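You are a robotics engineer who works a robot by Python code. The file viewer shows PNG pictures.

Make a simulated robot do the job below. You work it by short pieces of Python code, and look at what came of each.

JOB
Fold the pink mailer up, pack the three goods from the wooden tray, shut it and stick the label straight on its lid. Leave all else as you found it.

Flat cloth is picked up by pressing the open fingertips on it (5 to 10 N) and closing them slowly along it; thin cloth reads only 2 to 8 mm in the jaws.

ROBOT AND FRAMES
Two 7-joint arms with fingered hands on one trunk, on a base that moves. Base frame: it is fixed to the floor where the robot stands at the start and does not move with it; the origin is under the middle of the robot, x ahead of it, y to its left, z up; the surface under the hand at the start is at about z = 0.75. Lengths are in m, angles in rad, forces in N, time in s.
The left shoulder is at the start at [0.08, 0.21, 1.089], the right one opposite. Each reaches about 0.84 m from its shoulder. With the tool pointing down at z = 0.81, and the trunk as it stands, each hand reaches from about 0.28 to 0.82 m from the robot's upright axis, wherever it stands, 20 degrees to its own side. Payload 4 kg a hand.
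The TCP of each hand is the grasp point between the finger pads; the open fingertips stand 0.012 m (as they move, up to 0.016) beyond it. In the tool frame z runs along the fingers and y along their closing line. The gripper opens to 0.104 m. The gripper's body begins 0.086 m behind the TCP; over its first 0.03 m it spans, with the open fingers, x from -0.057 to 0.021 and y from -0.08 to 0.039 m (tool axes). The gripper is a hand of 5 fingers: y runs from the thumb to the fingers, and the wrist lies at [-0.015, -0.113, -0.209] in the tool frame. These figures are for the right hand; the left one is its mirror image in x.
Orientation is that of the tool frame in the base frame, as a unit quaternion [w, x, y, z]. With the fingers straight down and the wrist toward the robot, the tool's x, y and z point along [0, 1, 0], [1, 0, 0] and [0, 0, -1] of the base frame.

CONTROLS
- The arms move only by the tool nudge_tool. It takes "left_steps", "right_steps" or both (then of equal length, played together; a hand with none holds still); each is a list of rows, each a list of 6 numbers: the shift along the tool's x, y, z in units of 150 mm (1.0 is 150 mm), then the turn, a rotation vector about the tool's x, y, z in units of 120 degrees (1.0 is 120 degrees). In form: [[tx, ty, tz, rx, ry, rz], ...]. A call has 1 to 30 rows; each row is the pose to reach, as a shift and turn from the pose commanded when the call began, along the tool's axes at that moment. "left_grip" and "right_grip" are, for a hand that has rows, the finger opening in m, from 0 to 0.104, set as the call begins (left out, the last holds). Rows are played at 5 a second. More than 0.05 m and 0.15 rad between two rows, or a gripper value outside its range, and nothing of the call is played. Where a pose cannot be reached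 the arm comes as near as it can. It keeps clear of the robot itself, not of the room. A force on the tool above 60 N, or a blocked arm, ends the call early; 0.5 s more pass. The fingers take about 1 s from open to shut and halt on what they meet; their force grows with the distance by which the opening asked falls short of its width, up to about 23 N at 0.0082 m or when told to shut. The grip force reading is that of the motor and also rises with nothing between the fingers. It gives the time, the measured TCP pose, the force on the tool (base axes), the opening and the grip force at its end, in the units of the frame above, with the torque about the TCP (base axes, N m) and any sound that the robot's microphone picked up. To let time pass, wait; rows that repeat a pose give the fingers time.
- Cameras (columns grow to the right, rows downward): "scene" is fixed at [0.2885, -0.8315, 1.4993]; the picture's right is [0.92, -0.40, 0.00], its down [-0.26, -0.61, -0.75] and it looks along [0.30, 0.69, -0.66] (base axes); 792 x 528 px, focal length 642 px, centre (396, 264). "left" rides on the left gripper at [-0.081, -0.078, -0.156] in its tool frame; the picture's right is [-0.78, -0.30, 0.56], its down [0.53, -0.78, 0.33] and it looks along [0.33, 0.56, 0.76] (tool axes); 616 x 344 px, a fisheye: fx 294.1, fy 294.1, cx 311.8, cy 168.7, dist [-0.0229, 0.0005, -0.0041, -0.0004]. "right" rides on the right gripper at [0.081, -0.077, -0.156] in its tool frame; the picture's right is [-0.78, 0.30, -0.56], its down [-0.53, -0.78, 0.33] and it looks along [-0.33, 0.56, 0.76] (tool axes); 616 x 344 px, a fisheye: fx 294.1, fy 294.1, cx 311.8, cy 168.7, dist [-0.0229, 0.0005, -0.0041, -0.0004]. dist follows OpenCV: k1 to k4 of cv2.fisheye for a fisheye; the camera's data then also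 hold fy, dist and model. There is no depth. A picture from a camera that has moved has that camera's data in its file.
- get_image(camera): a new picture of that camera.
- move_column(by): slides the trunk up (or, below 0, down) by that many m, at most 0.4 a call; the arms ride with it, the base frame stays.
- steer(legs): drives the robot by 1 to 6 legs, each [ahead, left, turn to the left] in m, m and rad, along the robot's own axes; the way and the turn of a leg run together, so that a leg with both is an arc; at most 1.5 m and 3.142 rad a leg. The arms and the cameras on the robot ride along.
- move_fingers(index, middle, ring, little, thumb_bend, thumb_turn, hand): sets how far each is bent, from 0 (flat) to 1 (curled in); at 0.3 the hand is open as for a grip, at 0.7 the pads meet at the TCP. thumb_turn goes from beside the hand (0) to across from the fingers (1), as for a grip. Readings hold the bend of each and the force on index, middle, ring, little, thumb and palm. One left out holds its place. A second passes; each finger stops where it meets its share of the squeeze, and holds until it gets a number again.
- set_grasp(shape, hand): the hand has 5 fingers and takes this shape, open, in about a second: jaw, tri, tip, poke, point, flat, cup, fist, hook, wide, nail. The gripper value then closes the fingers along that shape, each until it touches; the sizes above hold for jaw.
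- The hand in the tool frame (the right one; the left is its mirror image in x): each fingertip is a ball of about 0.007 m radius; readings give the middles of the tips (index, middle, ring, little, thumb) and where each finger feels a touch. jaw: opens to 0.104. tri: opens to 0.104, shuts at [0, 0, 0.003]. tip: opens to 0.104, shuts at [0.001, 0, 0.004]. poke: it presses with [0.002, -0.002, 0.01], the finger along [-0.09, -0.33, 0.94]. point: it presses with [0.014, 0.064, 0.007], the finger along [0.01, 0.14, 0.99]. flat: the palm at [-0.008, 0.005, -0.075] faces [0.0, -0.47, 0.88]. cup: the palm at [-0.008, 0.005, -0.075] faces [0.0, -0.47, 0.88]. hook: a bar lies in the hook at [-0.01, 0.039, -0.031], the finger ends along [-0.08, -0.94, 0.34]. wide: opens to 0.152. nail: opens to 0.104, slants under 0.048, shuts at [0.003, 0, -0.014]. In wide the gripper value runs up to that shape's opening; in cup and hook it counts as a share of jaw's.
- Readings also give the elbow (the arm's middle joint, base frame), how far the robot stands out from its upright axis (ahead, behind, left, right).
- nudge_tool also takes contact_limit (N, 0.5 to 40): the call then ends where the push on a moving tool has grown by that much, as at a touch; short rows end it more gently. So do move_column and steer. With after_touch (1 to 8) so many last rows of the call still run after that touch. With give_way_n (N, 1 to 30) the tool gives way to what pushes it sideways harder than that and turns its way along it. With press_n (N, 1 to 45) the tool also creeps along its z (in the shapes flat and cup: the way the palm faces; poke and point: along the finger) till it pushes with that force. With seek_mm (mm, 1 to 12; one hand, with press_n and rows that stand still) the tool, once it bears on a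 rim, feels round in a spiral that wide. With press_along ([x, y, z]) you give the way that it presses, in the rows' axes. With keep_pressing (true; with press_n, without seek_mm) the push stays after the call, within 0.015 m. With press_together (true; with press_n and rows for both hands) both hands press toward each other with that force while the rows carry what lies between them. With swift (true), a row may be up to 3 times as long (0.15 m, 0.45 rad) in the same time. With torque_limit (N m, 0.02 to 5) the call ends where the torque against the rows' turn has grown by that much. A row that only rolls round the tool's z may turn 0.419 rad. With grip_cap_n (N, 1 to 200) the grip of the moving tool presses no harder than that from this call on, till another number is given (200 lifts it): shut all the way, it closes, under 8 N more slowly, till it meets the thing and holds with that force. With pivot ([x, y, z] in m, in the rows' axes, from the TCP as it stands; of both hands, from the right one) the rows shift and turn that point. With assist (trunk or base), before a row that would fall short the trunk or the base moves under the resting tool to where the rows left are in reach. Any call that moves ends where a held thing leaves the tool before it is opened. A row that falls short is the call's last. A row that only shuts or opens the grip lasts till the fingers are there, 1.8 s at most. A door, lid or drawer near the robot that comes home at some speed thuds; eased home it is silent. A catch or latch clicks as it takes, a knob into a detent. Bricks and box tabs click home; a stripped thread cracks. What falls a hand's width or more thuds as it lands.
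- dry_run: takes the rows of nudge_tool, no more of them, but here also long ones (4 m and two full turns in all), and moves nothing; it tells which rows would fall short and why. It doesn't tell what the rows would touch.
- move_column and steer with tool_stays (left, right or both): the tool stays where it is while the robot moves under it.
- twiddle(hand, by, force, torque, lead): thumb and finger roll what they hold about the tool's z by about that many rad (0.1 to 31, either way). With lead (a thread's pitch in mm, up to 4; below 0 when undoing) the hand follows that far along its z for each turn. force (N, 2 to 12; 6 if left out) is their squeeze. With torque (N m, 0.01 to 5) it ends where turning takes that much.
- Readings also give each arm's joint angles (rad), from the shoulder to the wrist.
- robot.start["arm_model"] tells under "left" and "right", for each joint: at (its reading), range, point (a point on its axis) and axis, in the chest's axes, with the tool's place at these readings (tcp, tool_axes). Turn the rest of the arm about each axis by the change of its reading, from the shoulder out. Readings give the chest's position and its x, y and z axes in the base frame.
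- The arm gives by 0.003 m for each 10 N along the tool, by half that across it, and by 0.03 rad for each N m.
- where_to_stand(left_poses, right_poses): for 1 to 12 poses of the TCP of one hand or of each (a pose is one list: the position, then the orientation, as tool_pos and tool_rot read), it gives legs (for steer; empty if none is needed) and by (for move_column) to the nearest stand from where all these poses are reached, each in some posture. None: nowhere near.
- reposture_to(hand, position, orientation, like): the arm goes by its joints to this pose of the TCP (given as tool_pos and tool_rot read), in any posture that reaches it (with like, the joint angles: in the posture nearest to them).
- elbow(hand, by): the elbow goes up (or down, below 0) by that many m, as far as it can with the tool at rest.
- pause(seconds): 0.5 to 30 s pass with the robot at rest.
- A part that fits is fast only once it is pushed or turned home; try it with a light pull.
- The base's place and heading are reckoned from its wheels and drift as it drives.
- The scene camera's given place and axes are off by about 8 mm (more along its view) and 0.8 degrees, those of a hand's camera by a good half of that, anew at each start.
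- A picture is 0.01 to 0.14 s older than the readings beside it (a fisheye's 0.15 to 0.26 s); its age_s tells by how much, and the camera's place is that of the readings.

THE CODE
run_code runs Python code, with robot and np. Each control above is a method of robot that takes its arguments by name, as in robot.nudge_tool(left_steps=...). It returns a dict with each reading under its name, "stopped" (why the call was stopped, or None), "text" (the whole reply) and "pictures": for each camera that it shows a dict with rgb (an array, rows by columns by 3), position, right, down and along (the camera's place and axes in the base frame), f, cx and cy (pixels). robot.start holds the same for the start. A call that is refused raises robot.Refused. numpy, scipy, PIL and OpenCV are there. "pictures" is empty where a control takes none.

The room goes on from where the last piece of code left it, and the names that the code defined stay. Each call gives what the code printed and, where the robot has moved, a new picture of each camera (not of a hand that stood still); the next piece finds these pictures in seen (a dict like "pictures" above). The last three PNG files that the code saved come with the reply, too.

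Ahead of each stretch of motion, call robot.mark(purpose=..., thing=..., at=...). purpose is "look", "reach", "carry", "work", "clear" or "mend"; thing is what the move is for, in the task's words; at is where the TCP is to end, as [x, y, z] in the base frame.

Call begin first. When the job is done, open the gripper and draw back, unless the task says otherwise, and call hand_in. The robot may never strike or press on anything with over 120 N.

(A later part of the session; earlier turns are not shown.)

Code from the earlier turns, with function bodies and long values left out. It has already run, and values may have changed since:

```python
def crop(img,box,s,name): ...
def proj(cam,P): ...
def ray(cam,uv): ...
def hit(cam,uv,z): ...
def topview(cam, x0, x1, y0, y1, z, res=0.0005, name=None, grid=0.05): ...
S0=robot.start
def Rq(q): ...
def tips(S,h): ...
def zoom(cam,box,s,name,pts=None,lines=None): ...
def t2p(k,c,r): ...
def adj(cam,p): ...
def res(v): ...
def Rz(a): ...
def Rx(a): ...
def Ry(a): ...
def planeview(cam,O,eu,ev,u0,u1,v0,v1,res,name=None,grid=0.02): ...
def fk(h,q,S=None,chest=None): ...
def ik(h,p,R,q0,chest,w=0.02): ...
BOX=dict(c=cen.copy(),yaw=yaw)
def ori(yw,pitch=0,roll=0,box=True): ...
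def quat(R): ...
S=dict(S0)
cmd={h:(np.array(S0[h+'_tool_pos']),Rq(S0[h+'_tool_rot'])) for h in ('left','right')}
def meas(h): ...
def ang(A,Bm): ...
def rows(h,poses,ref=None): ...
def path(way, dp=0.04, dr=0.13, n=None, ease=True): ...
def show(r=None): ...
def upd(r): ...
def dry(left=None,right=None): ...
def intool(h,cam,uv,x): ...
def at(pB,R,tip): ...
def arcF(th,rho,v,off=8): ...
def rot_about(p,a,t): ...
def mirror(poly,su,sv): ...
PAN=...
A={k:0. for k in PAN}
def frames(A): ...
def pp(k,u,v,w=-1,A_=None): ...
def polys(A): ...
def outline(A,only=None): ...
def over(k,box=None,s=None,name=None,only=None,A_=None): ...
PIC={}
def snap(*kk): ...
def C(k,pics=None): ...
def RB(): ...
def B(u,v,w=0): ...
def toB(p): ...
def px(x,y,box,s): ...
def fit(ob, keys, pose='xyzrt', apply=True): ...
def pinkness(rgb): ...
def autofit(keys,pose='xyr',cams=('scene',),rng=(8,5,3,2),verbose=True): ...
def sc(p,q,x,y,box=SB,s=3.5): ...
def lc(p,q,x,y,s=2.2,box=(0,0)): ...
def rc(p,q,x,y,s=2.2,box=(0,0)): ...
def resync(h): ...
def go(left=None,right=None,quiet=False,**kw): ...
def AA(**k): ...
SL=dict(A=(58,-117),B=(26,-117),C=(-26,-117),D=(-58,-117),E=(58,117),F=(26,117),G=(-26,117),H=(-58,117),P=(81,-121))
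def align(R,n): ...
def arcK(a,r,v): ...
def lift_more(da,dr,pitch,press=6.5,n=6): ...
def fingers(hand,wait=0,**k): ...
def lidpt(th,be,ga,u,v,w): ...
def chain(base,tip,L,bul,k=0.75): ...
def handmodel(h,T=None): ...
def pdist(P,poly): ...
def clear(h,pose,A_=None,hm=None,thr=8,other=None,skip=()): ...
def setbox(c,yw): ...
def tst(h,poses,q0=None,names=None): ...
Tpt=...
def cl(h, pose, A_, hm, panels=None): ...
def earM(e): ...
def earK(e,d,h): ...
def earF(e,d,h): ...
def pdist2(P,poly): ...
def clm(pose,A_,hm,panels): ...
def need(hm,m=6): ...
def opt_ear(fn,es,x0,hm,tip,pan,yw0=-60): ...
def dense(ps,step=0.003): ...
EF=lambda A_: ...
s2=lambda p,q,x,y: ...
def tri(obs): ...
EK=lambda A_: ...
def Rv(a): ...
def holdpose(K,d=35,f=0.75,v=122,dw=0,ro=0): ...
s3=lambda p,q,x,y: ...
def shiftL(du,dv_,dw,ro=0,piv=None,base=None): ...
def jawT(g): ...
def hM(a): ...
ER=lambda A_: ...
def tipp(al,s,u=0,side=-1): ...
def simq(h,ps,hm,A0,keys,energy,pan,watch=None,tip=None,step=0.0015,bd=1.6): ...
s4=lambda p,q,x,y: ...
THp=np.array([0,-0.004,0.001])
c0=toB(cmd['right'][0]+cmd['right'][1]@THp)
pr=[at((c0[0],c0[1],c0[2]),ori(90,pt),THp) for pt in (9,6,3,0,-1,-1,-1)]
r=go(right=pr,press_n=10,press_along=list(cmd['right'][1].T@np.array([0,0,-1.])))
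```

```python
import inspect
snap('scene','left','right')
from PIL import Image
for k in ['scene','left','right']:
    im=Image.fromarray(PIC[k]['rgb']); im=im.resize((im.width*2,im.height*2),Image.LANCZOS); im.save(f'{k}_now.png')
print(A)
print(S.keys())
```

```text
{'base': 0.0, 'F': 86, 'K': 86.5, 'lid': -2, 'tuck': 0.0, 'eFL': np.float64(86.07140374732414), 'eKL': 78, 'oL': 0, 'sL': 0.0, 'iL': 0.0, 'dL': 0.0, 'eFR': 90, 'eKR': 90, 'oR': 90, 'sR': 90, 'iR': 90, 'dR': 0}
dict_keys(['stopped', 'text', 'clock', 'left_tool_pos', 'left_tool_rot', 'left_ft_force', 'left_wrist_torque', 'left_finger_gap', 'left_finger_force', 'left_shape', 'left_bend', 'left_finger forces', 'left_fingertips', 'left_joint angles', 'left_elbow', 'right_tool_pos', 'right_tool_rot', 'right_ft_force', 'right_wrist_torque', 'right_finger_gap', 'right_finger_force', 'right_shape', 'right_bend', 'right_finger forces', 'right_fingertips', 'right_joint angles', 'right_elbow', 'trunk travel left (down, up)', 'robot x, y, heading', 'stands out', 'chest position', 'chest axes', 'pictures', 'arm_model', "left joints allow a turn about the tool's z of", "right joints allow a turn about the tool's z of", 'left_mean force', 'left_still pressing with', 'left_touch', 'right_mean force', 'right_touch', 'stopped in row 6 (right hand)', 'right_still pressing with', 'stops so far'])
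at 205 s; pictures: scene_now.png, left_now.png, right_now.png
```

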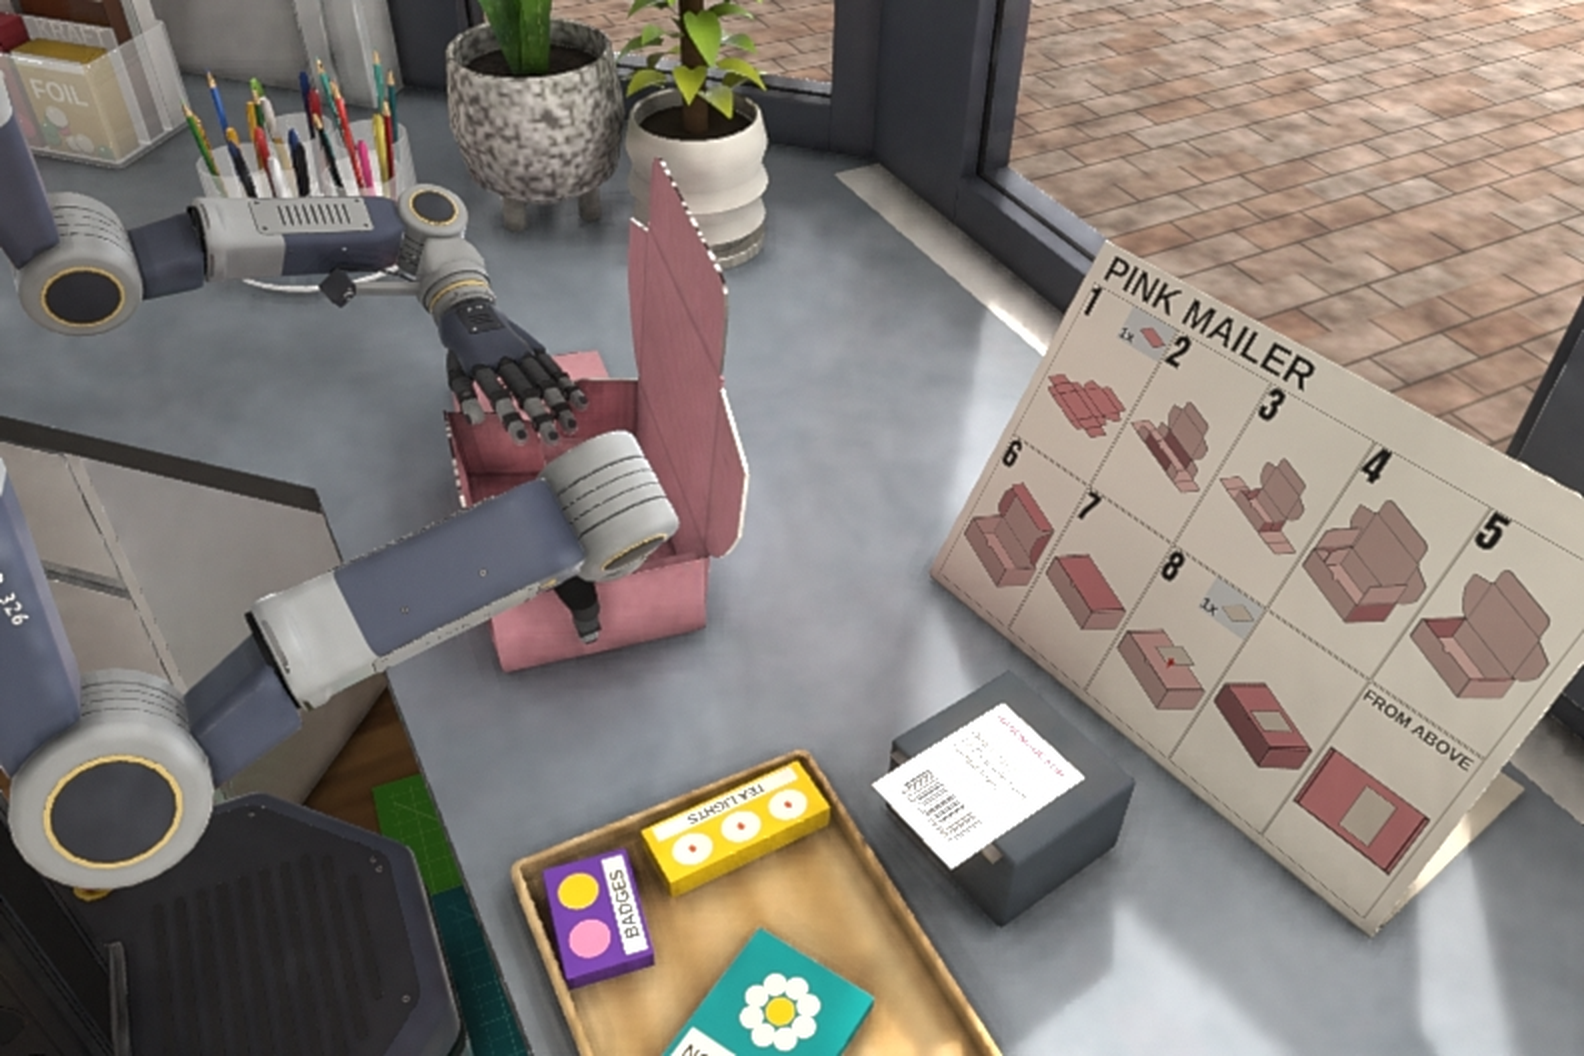

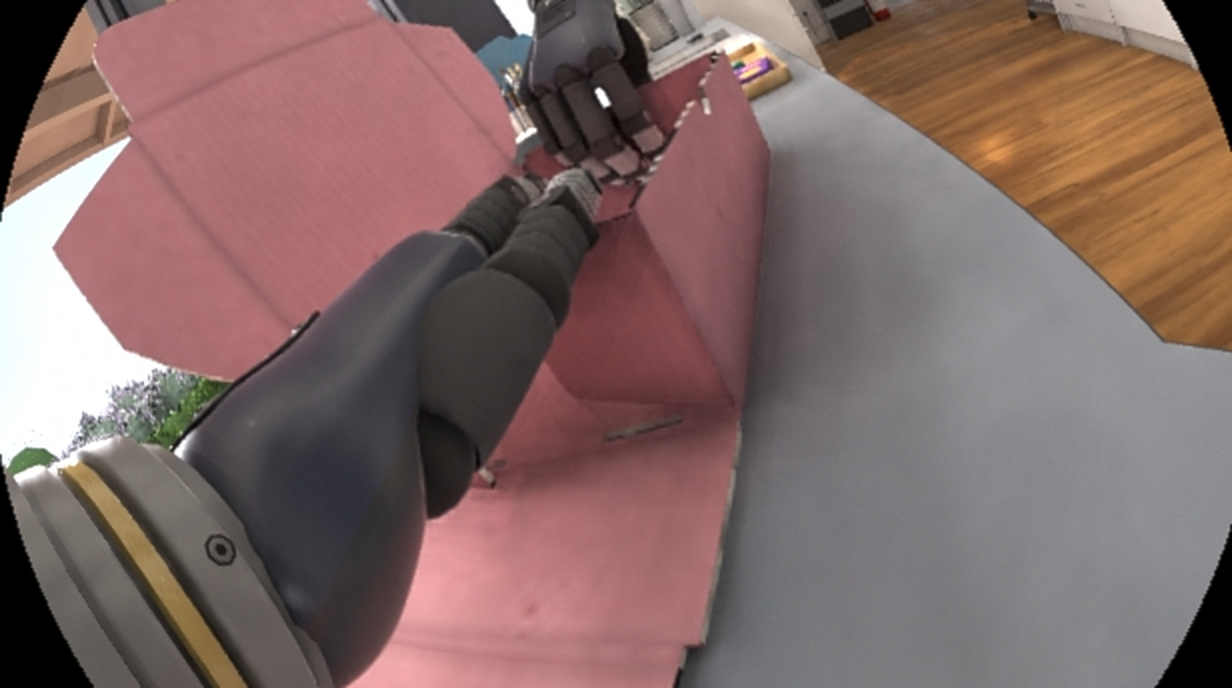

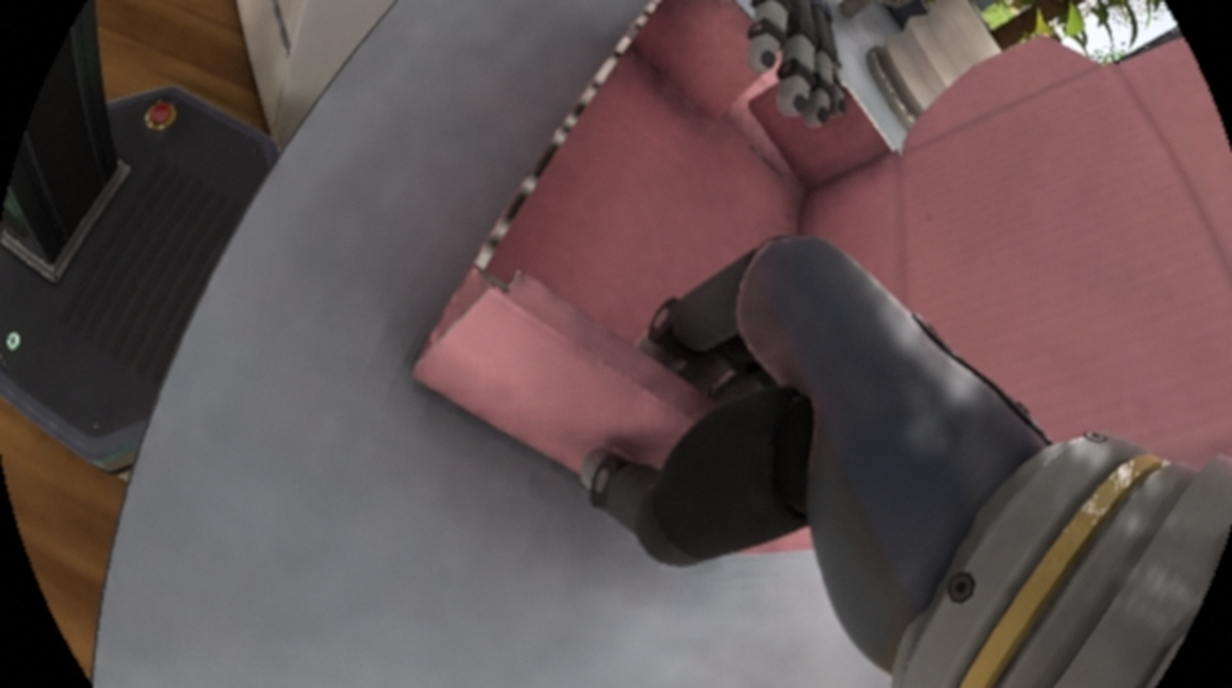

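```python
print(S['text'])
zoom(C('right'),(190,110,420,290),6,'a.png')
over('right',(190,110,420,290),6,'b.png')
zoom(C('left'),(230,10,400,130),8,'c.png')
print(BOX); print(PAN)
```

```text
clock: 205.2
left_tool_pos: [0.4248, 0.0982, 0.7573]
left_tool_rot: [0.262, 0.96, 0.095, -0.041]
left_ft_force: [0.9, 0.4, 3.4]
left_mean force: [0.87, 0.22, 3.32]
left_wrist_torque: [-0.09, 0.06, -0.03]
left_finger_gap: 0.096
left_finger_force: 0.0
left_shape: flat
left_bend: [0.0, 0.0, 0.0, 0.0, 0.71, 0.0]
left_finger forces: [0.0, 0.0, 0.0, 0.0, 3.3, 0.1]
left_fingertips: [[-0.0123, 0.0961, -0.0248], [0.0113, 0.1062, -0.0196], [0.033, 0.0981, -0.0237], [0.0552, 0.0776, -0.038], [-0.0343, 0.059, -0.0468]]
left_touch: [-, -, -, -, [-0.0317, 0.0432, -0.049]]
left_joint angles: [0.73, 0.307, -0.67, 1.093, 1.372, -1.503, -1.655]
left_elbow: [0.1268, 0.2702, 0.9261]
right_tool_pos: [0.4296, -0.1548, 0.7809]
right_tool_rot: [0.002, 0.064, 0.998, -0.011]
right_ft_force: [-0.6, -1.1, 9.6]
right_mean force: [-0.89, -0.7, 10.26]
right_wrist_torque: [0.04, -0.03, 0.11]
right_finger_gap: 0.0123
right_finger_force: 23.3
right_shape: jaw
right_bend: [0.7, 0.69, 0.68, 0.69, 0.66, 1.0]
right_finger forces: [10.6, 4.5, 0.5, 2.3, 18.6, 0.0]
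right_fingertips: [[0.0043, 0.0103, 0.0031], [-0.0108, 0.0112, 0.0027], [-0.026, 0.0119, -0.0017], [-0.0429, 0.0102, -0.0117], [0.0, -0.0094, 0.0004]]
right_touch: [[0.0052, 0.0062, 0.0029], [-0.0109, 0.0057, 0.0023], [-0.027, 0.0064, -0.0011], [-0.0428, 0.006, -0.0121], [0.0003, -0.0035, 0.0011]]
right_joint angles: [0.941, 0.44, -1.089, 1.466, 0.988, -1.491, -1.292]
right_elbow: [0.1369, -0.3154, 0.946]
right joints allow a turn about the tool's z of: [2.967, -2.443]
trunk travel left (down, up): [-0.595, 0.245]
robot x, y, heading: [-0.0003, -0.0015, 0.0]
stands out: [0.505, 0.27, 0.355, 0.379]
chest position: [0.0007, 0.0006, 1.2196]
chest axes: [[1.0, 0.0, -0.0011], [0.0, 1.0, -0.0002], [0.0011, 0.0002, 1.0]]
stops so far: 1, the hardest at 63 N
{'c': array([ 0.45462663, -0.03933409,  0.7525    ]), 'yaw': np.float64(-0.12126059486682479), 'tilt': array([0., 0.])}
{'base': (None, None, None, [(-79, -123), (79, -123), (79, 123), (-79, 123)]), 'F': ('base', (-79, 0, -1), (0, 1, 0), [(-79, -121), (-155, -121), (-155, 121), (-79, 121)]), 'K': ('base', (79, 0, -1), (0, -1, 0), [(79, -121), (154.5, -121), (154.5, 121), (79, 121)]), 'lid': ('K', (154.5, 0, -1), (0, -1, 0), [(154.5, -112), (307.5, -112), (307.5, 112), (154.5, 112)]), 'tuck': ('lid', (307.5, 0, -1), (0, -1, 0), [(307.5, -108.5), (360, -108.5), (373, -102), (378, -90), (378, 90), (373, 102), (360, 108.5), (307.5, 108.5)]), 'eFL': ('F', (0, 121, -1), (1, 0, 0), [(-82.5, 121), (-82.5, 191), (-86, 195), (-136, 195), (-149, 171), (-152, 121)]), 'eKL': ('K', (0, 121, -1), (1, 0, 0), [(82.5, 121), (82.5, 191), (86, 195), (136, 195), (149, 171), (152, 121)]), 'oL': ('base', (0, 123, -1), (1, 0, 0), [(-80.5, 123), (80.5, 123), (80.5, 199), (-80.5, 199)]), 'sL': ('oL', (0, 199, -1), (1, 0, 0), [(-76, 199), (76, 199), (76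, 205.5), (-76, 205.5)]), 'iL': ('sL', (0, 205.5, -1), (1, 0, 0), [(-76, 205.5), (76, 205.5), (73, 278), (-73, 278)]), 'dL': ('lid', (0, 112, -1), (1, 0, 0), [(156.5, 112), (158, 124), (166, 139), (180, 154), (199, 168), (221, 179), (279, 179), (302, 112)]), 'eFR': ('F', (0, -121, -1), (-1, 0, 0), [(-82.5, -121), (-82.5, -191), (-86, -195), (-136, -195), (-149, -171), (-152, -121)]), 'eKR': ('K', (0, -121, -1), (-1, 0, 0), [(82.5, -121), (82.5, -191), (86, -195), (136, -195), (149, -171), (152, -121)]), 'oR': ('base', (0, -123, -1), (-1, 0, 0), [(-80.5, -123), (80.5, -123), (80.5, -199), (-80.5, -199)]), 'sR': ('oR', (0, -199, -1), (-1, 0, 0), [(-76, -199), (76, -199), (76, -205.5), (-76, -205.5)]), 'iR': ('sR', (0, -205.5, -1), (-1, 0, 0), [(-76, -205.5), (76, -205.5), (73, -278), (-73, -278)]), 'dR': ('lid', (0, -112, -1), (-1, 0, 0), [(156.5, -112), (158, -124), (166, -139), (180, -154), (199, -168), (221, -179), (279, -179), (302, -112)])}
at 205 s; pictures: a.png, b.png, c.png
```

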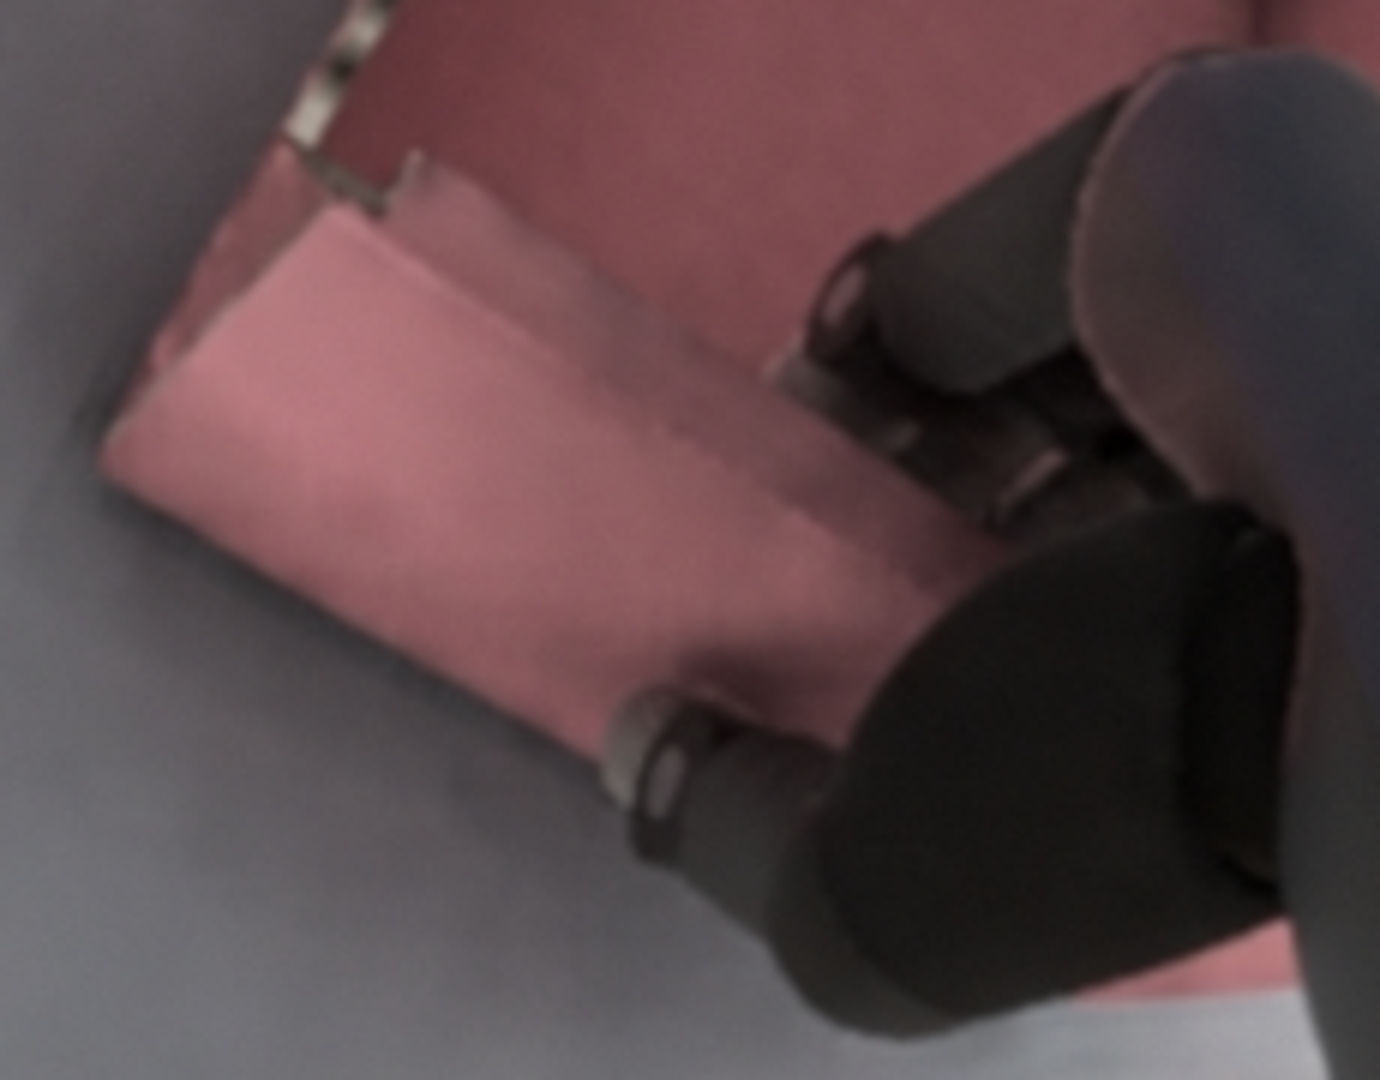

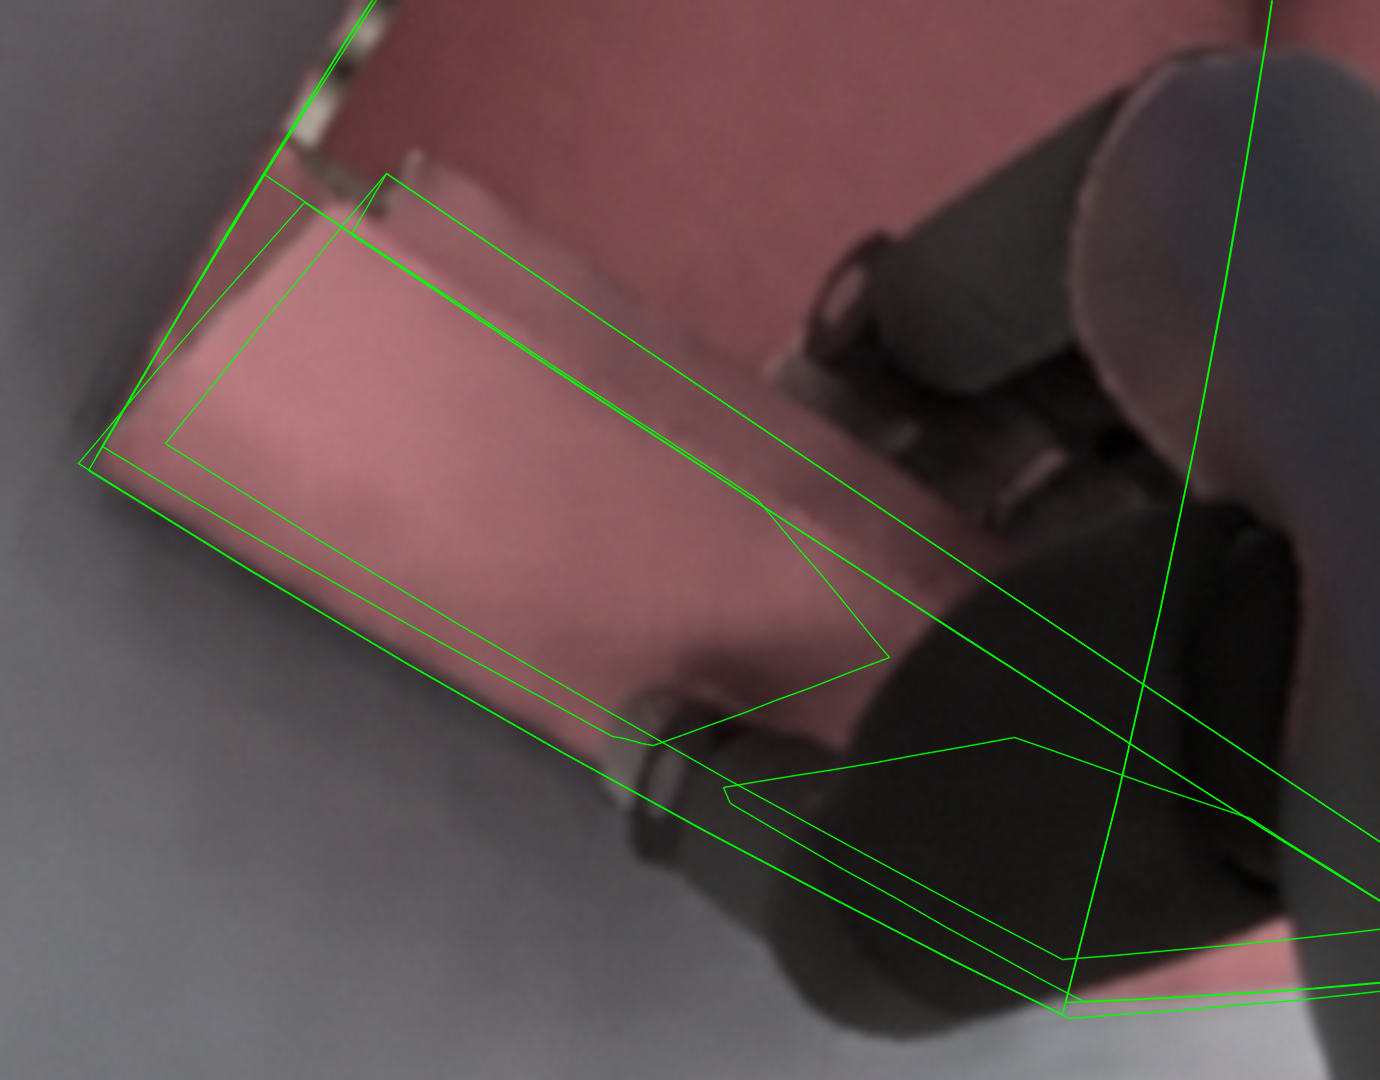

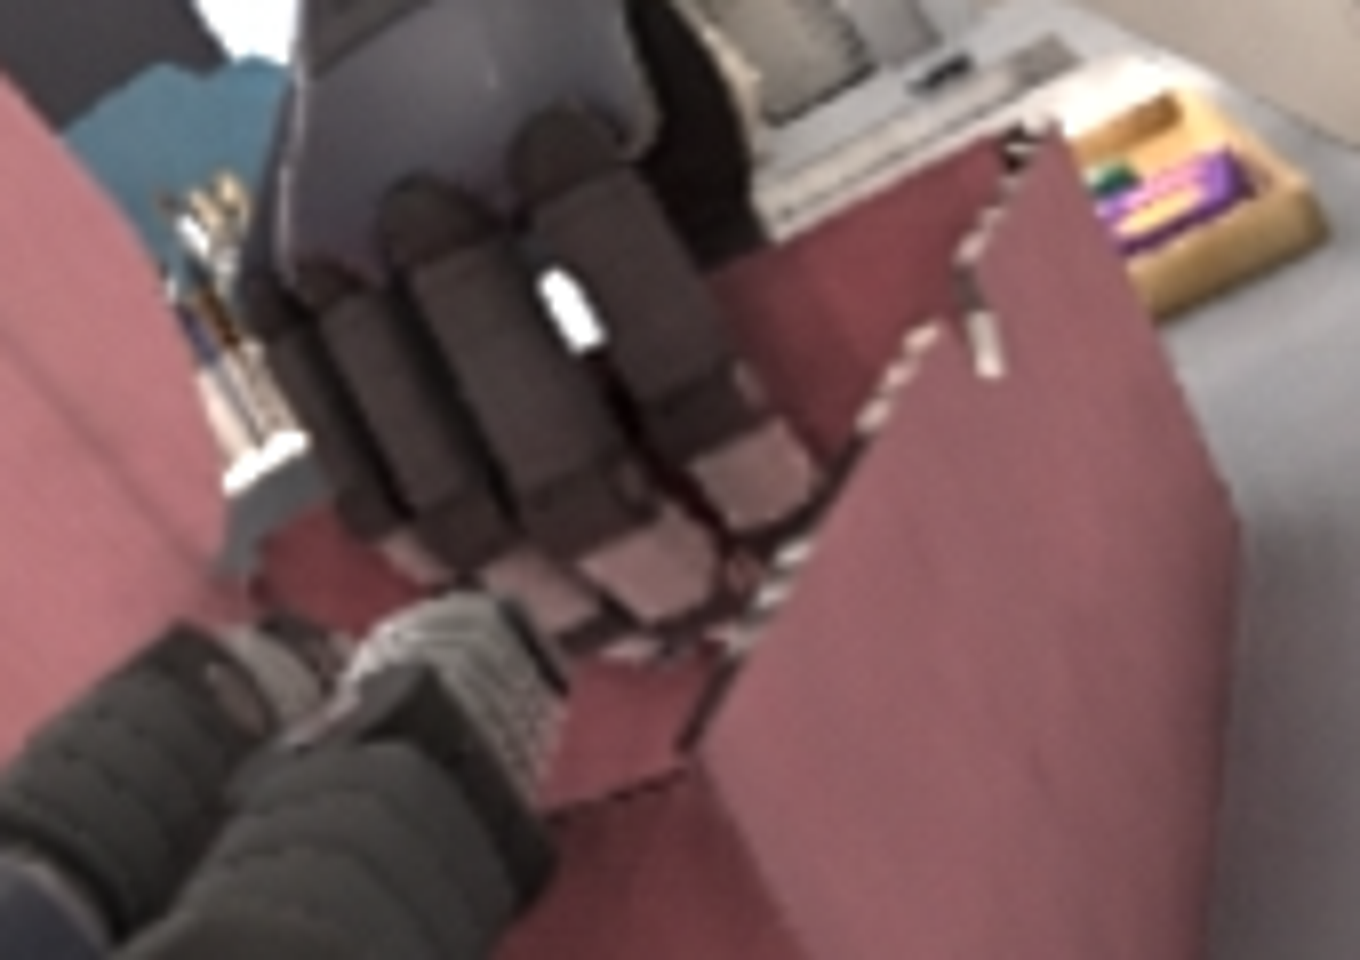

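```python
print(Tpt)
Tpk=Tpt.copy(); 
if Tpk[0,0]>0: Tpk[:,0]*=-1
Tpk[0]=[-0.002,0.0,0.003]
hmL=handmodel('left',Tpk); hmR=handmodel('right'); pR=meas('right')
PK=np.array([-0.002,0.0,0.003])
A.update(eKL=90)
for yw in (-10,-25,-40):
  for pt in (25,35):
    for ro in (0,):
        ps=at((-56,-116,84),ori(yw,pt,ro),PK)
        print(yw,pt,ro,clear('left',ps,A,hmL,10,other=(hmR,pR)))
        tst('left',[ps])
        print('   finger dir B',np.round(ps[1]@np.array([0.09,-0.33,0.94])@RB(),2))
```

```text
[[-0.0142  0.067  -0.002 ]
 [ 0.009  -0.008  -0.055 ]
 [ 0.0256 -0.0075 -0.055 ]
 [ 0.036  -0.007  -0.0615]
 [ 0.005   0.012  -0.021 ]]
-10 25 0 idx2/iR:1 idx2/sR:1 idx2/oR:3 idx2/eFR:5 idx0/OTHER palm:10
left 0 [ 0.384 -0.145  0.839] err 0.0004 0.004 [ 1.1  -1.15 -1.05  1.58  0.17 -0.06 -1.29] elb [-0.06 -0.03  1.11] wr [ 0.21 -0.07  0.98]
   finger dir B [ 0.11  0.07 -0.99]
-10 35 0 idx2/iR:1 idx2/sR:1 idx2/oR:3 idx2/eFR:5 idx1/OTHER palm:16
left 0 [ 0.384 -0.145  0.839] err 0.0000 0.000 [ 0.85 -0.78 -1.22  1.53  1.06  0.2  -1.76] elb [-0.08  0.06  1.01] wr [ 0.18 -0.07  0.95]
   finger dir B [ 0.28  0.04 -0.96]
-25 25 0 idx2/iR:1 idx2/sR:1 idx2/oR:3 idx2/eFR:5 ring0/OTHER palm:8
left 0 [ 0.385 -0.145  0.839] err 0.0000 0.000 [ 1.19 -1.15 -0.99  1.67  0.37 -0.47 -1.66] elb [-0.04 -0.04  1.11] wr [ 0.23 -0.03  0.98]
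   finger dir B [ 0.13  0.04 -0.99]
-25 35 0 idx2/iR:1 idx2/sR:1 idx2/oR:3 idx2/eFR:5 ring0/OTHER palm:13
left 0 [ 0.385 -0.145  0.839] err 0.0000 0.000 [ 0.98 -0.9  -1.03  1.63  0.86 -0.36 -1.8 ] elb [-0.07  0.02  1.04] wr [ 0.21 -0.02  0.95]
   finger dir B [ 0.28 -0.03 -0.96]
-40 25 0 ring0/OTHER palm:1 idx2/iR:1 idx2/sR:1 idx2/oR:3 idx2/eFR:5
left 0 [ 0.386 -0.145  0.839] err 0.0001 0.001 [ 0.19  0.02 -1.04  1.7  -0.02 -0.63  0.05] elb [0.07 0.23 0.92] wr [0.27 0.   0.98]
   finger dir B [ 0.13  0.01 -0.99]
-40 35 0 idx2/iR:1 idx2/sR:1 idx2/oR:3 idx2/eFR:5 ring0/OTHER palm:7
left 0 [ 0.385 -0.145  0.839] err 0.0000 0.000 [ 0.97 -0.66 -1.12  1.66  0.71 -0.63 -1.47] elb [-0.04  0.06  0.99] wr [0.25 0.02 0.95]
   finger dir B [ 0.26 -0.1  -0.96]
at 205 s; pictures: none, as the robot has not moved
```

```python
p0,R0=cmd['left']
hmF=handmodel('left')
Rpk=ori(-35,37,0)
stage=(B(-60,-5,120),ori(-45,34))
way=[cmd['left'],(p0+np.array([0,0.004,0.03]),R0),(B(-52,85,85),ori(-62,33)),stage]
P1=path(way)
for p in P1: print(np.round(toB(p[0])),clear('left',p,A,hmF,12,other=(hmR,pR)))
pre=at((-60,-116,96),Rpk,PK)
P2=path([stage,at((-64,-85,112),ori(-38,36),PK),pre])
for p in P2: print(np.round(toB(p[0])),clear('left',p,A,hmL,12,other=(hmR,pR)))
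fin=at((-60,-116,76),Rpk,PK)
dry(left=P1+P2+[fin])
q=tst('left',P1[::2]+P2[::2]+[fin])
```

```text
[-48. 137.  20.] th2/eFL:10 th1/eFL:10 lit2/eKL:10
[-48. 134.  47.] 
[-50. 106.  72.] 
[-53.  75.  91.] 
[-56.  42. 106.] 
[-59.  11. 117.] 
[-60.  -5. 120.] 
[-62. -19. 120.] 
[-65. -47. 118.] 
[-65. -78. 115.] idx2/OTHER palm:29
[ -62. -102.  106.] idx2/OTHER palm:22
[ -60. -113.   98.] ring0/OTHER palm:18
every row is in reach
left fingertips at the last pose, as now bent (base frame): [[0.42, -0.196, 0.909], [0.444, -0.186, 0.91], [0.452, -0.164, 0.909], [0.448, -0.131, 0.908], [0.374, -0.184, 0.904]]
left 0 [0.424 0.103 0.772] err 0.0000 0.000 [ 0.74  0.31 -0.67  1.13  1.37 -1.53 -1.61] elb [0.13 0.27 0.93] wr [0.42 0.31 0.89]
left 1 [0.418 0.072 0.824] err 0.0000 0.000 [ 0.8   0.1  -0.63  1.5   1.26 -1.46 -1.48] elb [0.08 0.23 0.92] wr [0.38 0.28 0.94]
left 2 [0.404 0.009 0.859] err 0.0000 0.000 [ 0.76 -0.19 -0.68  1.8   1.05 -1.2  -1.34] elb [0.02 0.17 0.93] wr [0.31 0.2  0.97]
left 3 [ 0.394 -0.037  0.872] err 0.0000 0.000 [ 0.73 -0.37 -0.8   1.9   0.85 -0.96 -1.24] elb [-0.02  0.14  0.94] wr [0.28 0.14 0.98]
left 4 [ 0.391 -0.05   0.872] err 0.0000 0.000 [ 0.73 -0.41 -0.84  1.9   0.81 -0.9  -1.24] elb [-0.03  0.13  0.95] wr [0.27 0.12 0.98]
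left 5 [ 0.381 -0.108  0.868] err 0.0000 0.000 [ 0.77 -0.56 -1.01  1.82  0.67 -0.63 -1.25] elb [-0.06  0.1   0.97] wr [0.24 0.05 0.97]
left 6 [ 0.381 -0.145  0.851] err 0.0000 0.000 [ 0.8  -0.6  -1.11  1.69  0.68 -0.43 -1.3 ] elb [-0.06  0.1   0.98] wr [0.23 0.01 0.95]
left 7 [ 0.381 -0.145  0.831] err 0.0000 0.000 [ 0.76 -0.53 -1.1   1.63  0.77 -0.36 -1.33] elb [-0.05  0.11  0.97] wr [0.23 0.01 0.93]
at 205 s; pictures: scene
```

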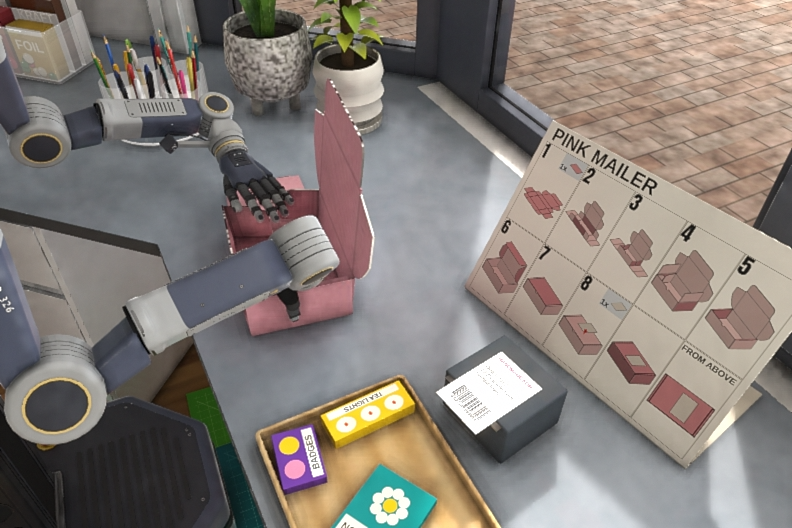

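```python
robot.mark(purpose='reach',thing='top of the mailer\'s right side wall',at=[float(x) for x in np.round(pre[0],3)])
go(left=P1)
upd(robot.set_grasp(shape='poke',hand='left')); show()
print(S['left_fingertips'],S['left_bend'])
snap('scene','left','right')
over('left',name='a.png'); zoom(C('left'),(0,0,616,344),2.2,'b.png')
```

```text
t 207.1 stopped: None
left B [-58.4  -7.8 121.3] xyz [ 0.3957 -0.04    0.8738] F [0.1, 0.7, 0.2] gap 0.096 ff [0.0, 0.0, 0.0, 0.0, 0.0, 0.1] elb [-0.0227, 0.1376, 0.9488] err [0. 0. 0.] 0.006
right B [ -10.7 -117.6   28.4] xyz [ 0.4298 -0.1548  0.7809] F [-1.4, -1.2, 10.2] gap 0.0124 ff [10.7, 4.4, 0.5, 2.2, 18.0, 0.1] elb [0.1369, -0.3154, 0.946] err [ 0.1 -0.1  2.9] 0.01
  > right_touch: [[0.0064, 0.0051, 0.0032], [-0.0122, 0.0062, 0.0017], [-0.0277, 0.0054, -0.0014], [-0.0427, 0.0059, -0.0124], [0.0007, -0.0044, 0.001]]
  > left joints allow a turn about the tool's z of: [5.061, 0.0]
  > stops so far: 1, the hardest at 63 N
t 208.0 stopped: None
left B [-58.8  -7.7 120.8] xyz [ 0.3953 -0.0399  0.8733] F [0.4, -0.6, 0.3] gap 0.0003 ff [0.0, 0.1, 0.0, 0.0, 0.0, 0.0] elb [-0.0214, 0.1381, 0.9457] err [-0.4  0.1 -0.5] 0.007
right B [ -10.7 -117.6   28.4] xyz [ 0.4298 -0.1548  0.7809] F [0.1, 0.1, 9.3] gap 0.0124 ff [10.6, 4.5, 0.4, 2.3, 18.0, 0.0] elb [0.1369, -0.3154, 0.946] err [ 0.1 -0.1  2.9] 0.01
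  > right_touch: [[0.0057, 0.005, 0.003], [-0.0111, 0.0063, 0.0022], [-0.027, 0.0067, -0.0007], [-0.0424, 0.0062, -0.0121], [0.0006, -0.0045, 0.0008]]
  > stops so far: 1, the hardest at 63 N
[[-0.0011, 0.0048, 0.0045], [0.0089, -0.0041, -0.0424], [0.0249, -0.008, -0.0497], [0.0388, -0.0087, -0.0542], [-0.0125, 0.0, -0.0375]] [0.67, 0.9, 0.92, 0.91, 1.0, 0.92]
at 208 s; pictures: scene, left, a.png, b.png
```

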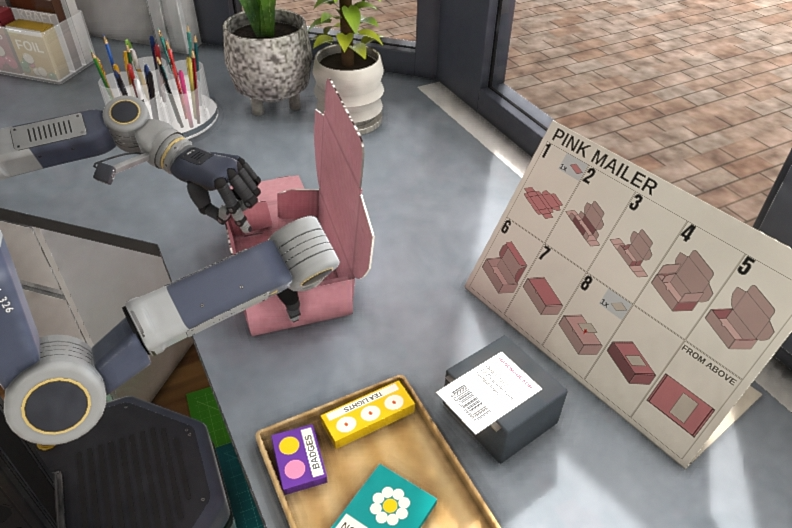

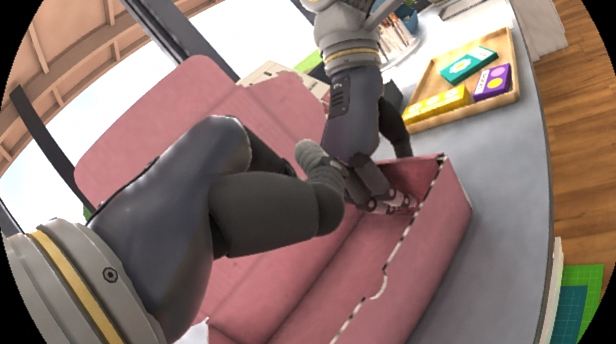

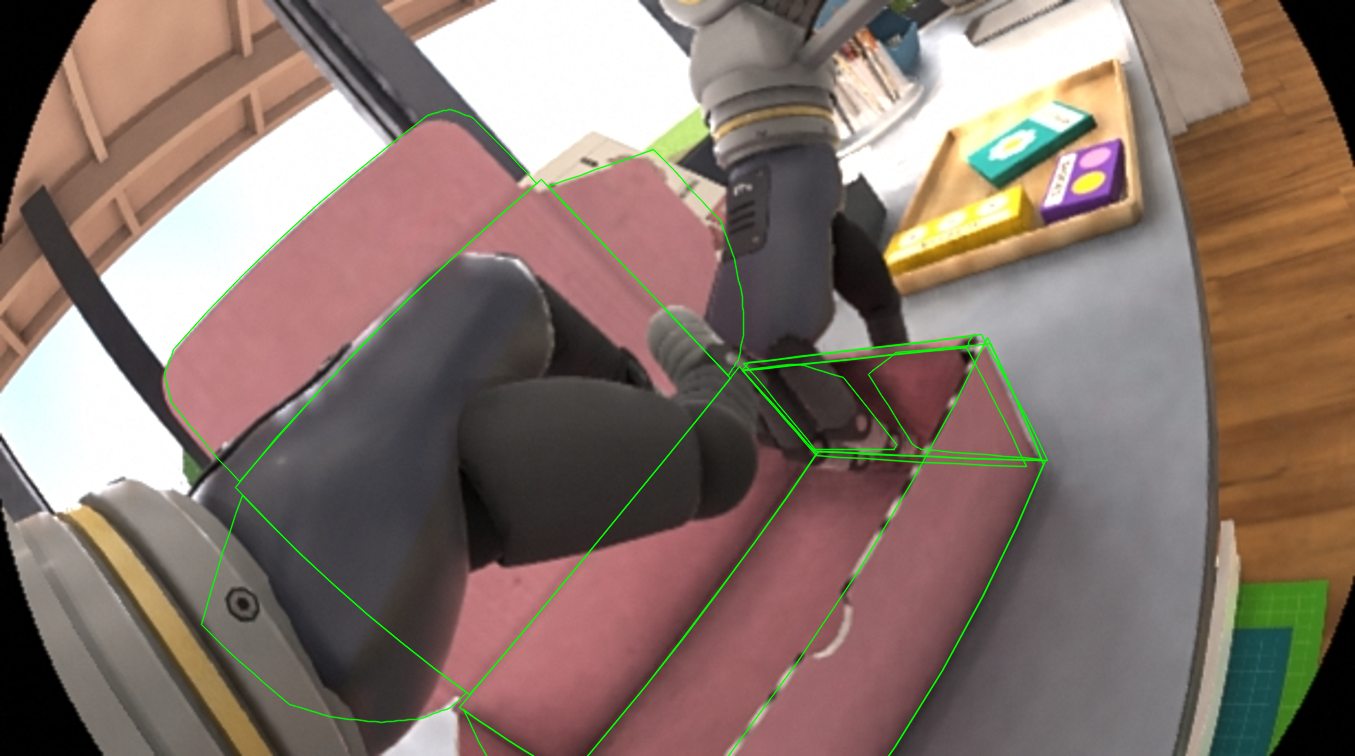

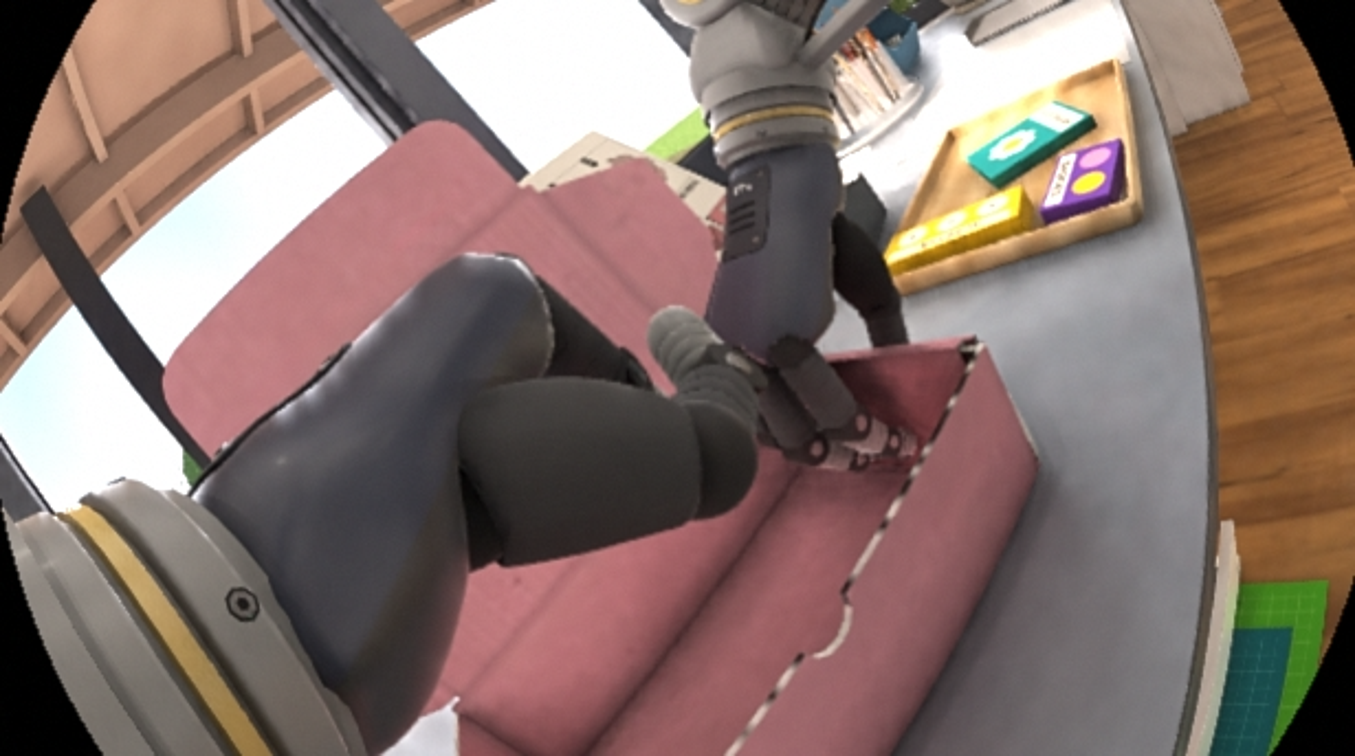

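```python
r=upd(robot.get_image(camera='left')); print(S['left_fingertips'],S['left_bend'],S['left_joint angles'])
PIC_L1=dict(PIC['left'])
zoom(C('left'),(350,130,490,240),10,'a.png')
zoom(C('right'),(210,110,330,210),11,'b.png')
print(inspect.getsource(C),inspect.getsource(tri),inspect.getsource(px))
```

```text
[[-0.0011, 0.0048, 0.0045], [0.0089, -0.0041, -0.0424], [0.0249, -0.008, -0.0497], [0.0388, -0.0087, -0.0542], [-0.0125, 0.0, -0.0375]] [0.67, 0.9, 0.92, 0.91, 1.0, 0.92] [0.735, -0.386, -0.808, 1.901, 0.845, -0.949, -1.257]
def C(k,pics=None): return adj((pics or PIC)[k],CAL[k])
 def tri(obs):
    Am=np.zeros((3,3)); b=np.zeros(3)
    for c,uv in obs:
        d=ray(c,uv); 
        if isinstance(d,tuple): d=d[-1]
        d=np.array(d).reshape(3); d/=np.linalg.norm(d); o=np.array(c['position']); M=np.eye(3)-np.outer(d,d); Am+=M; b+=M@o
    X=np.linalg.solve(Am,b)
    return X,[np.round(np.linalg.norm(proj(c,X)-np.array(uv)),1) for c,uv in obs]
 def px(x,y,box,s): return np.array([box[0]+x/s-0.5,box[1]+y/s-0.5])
at 208 s; pictures: a.png, b.png
```

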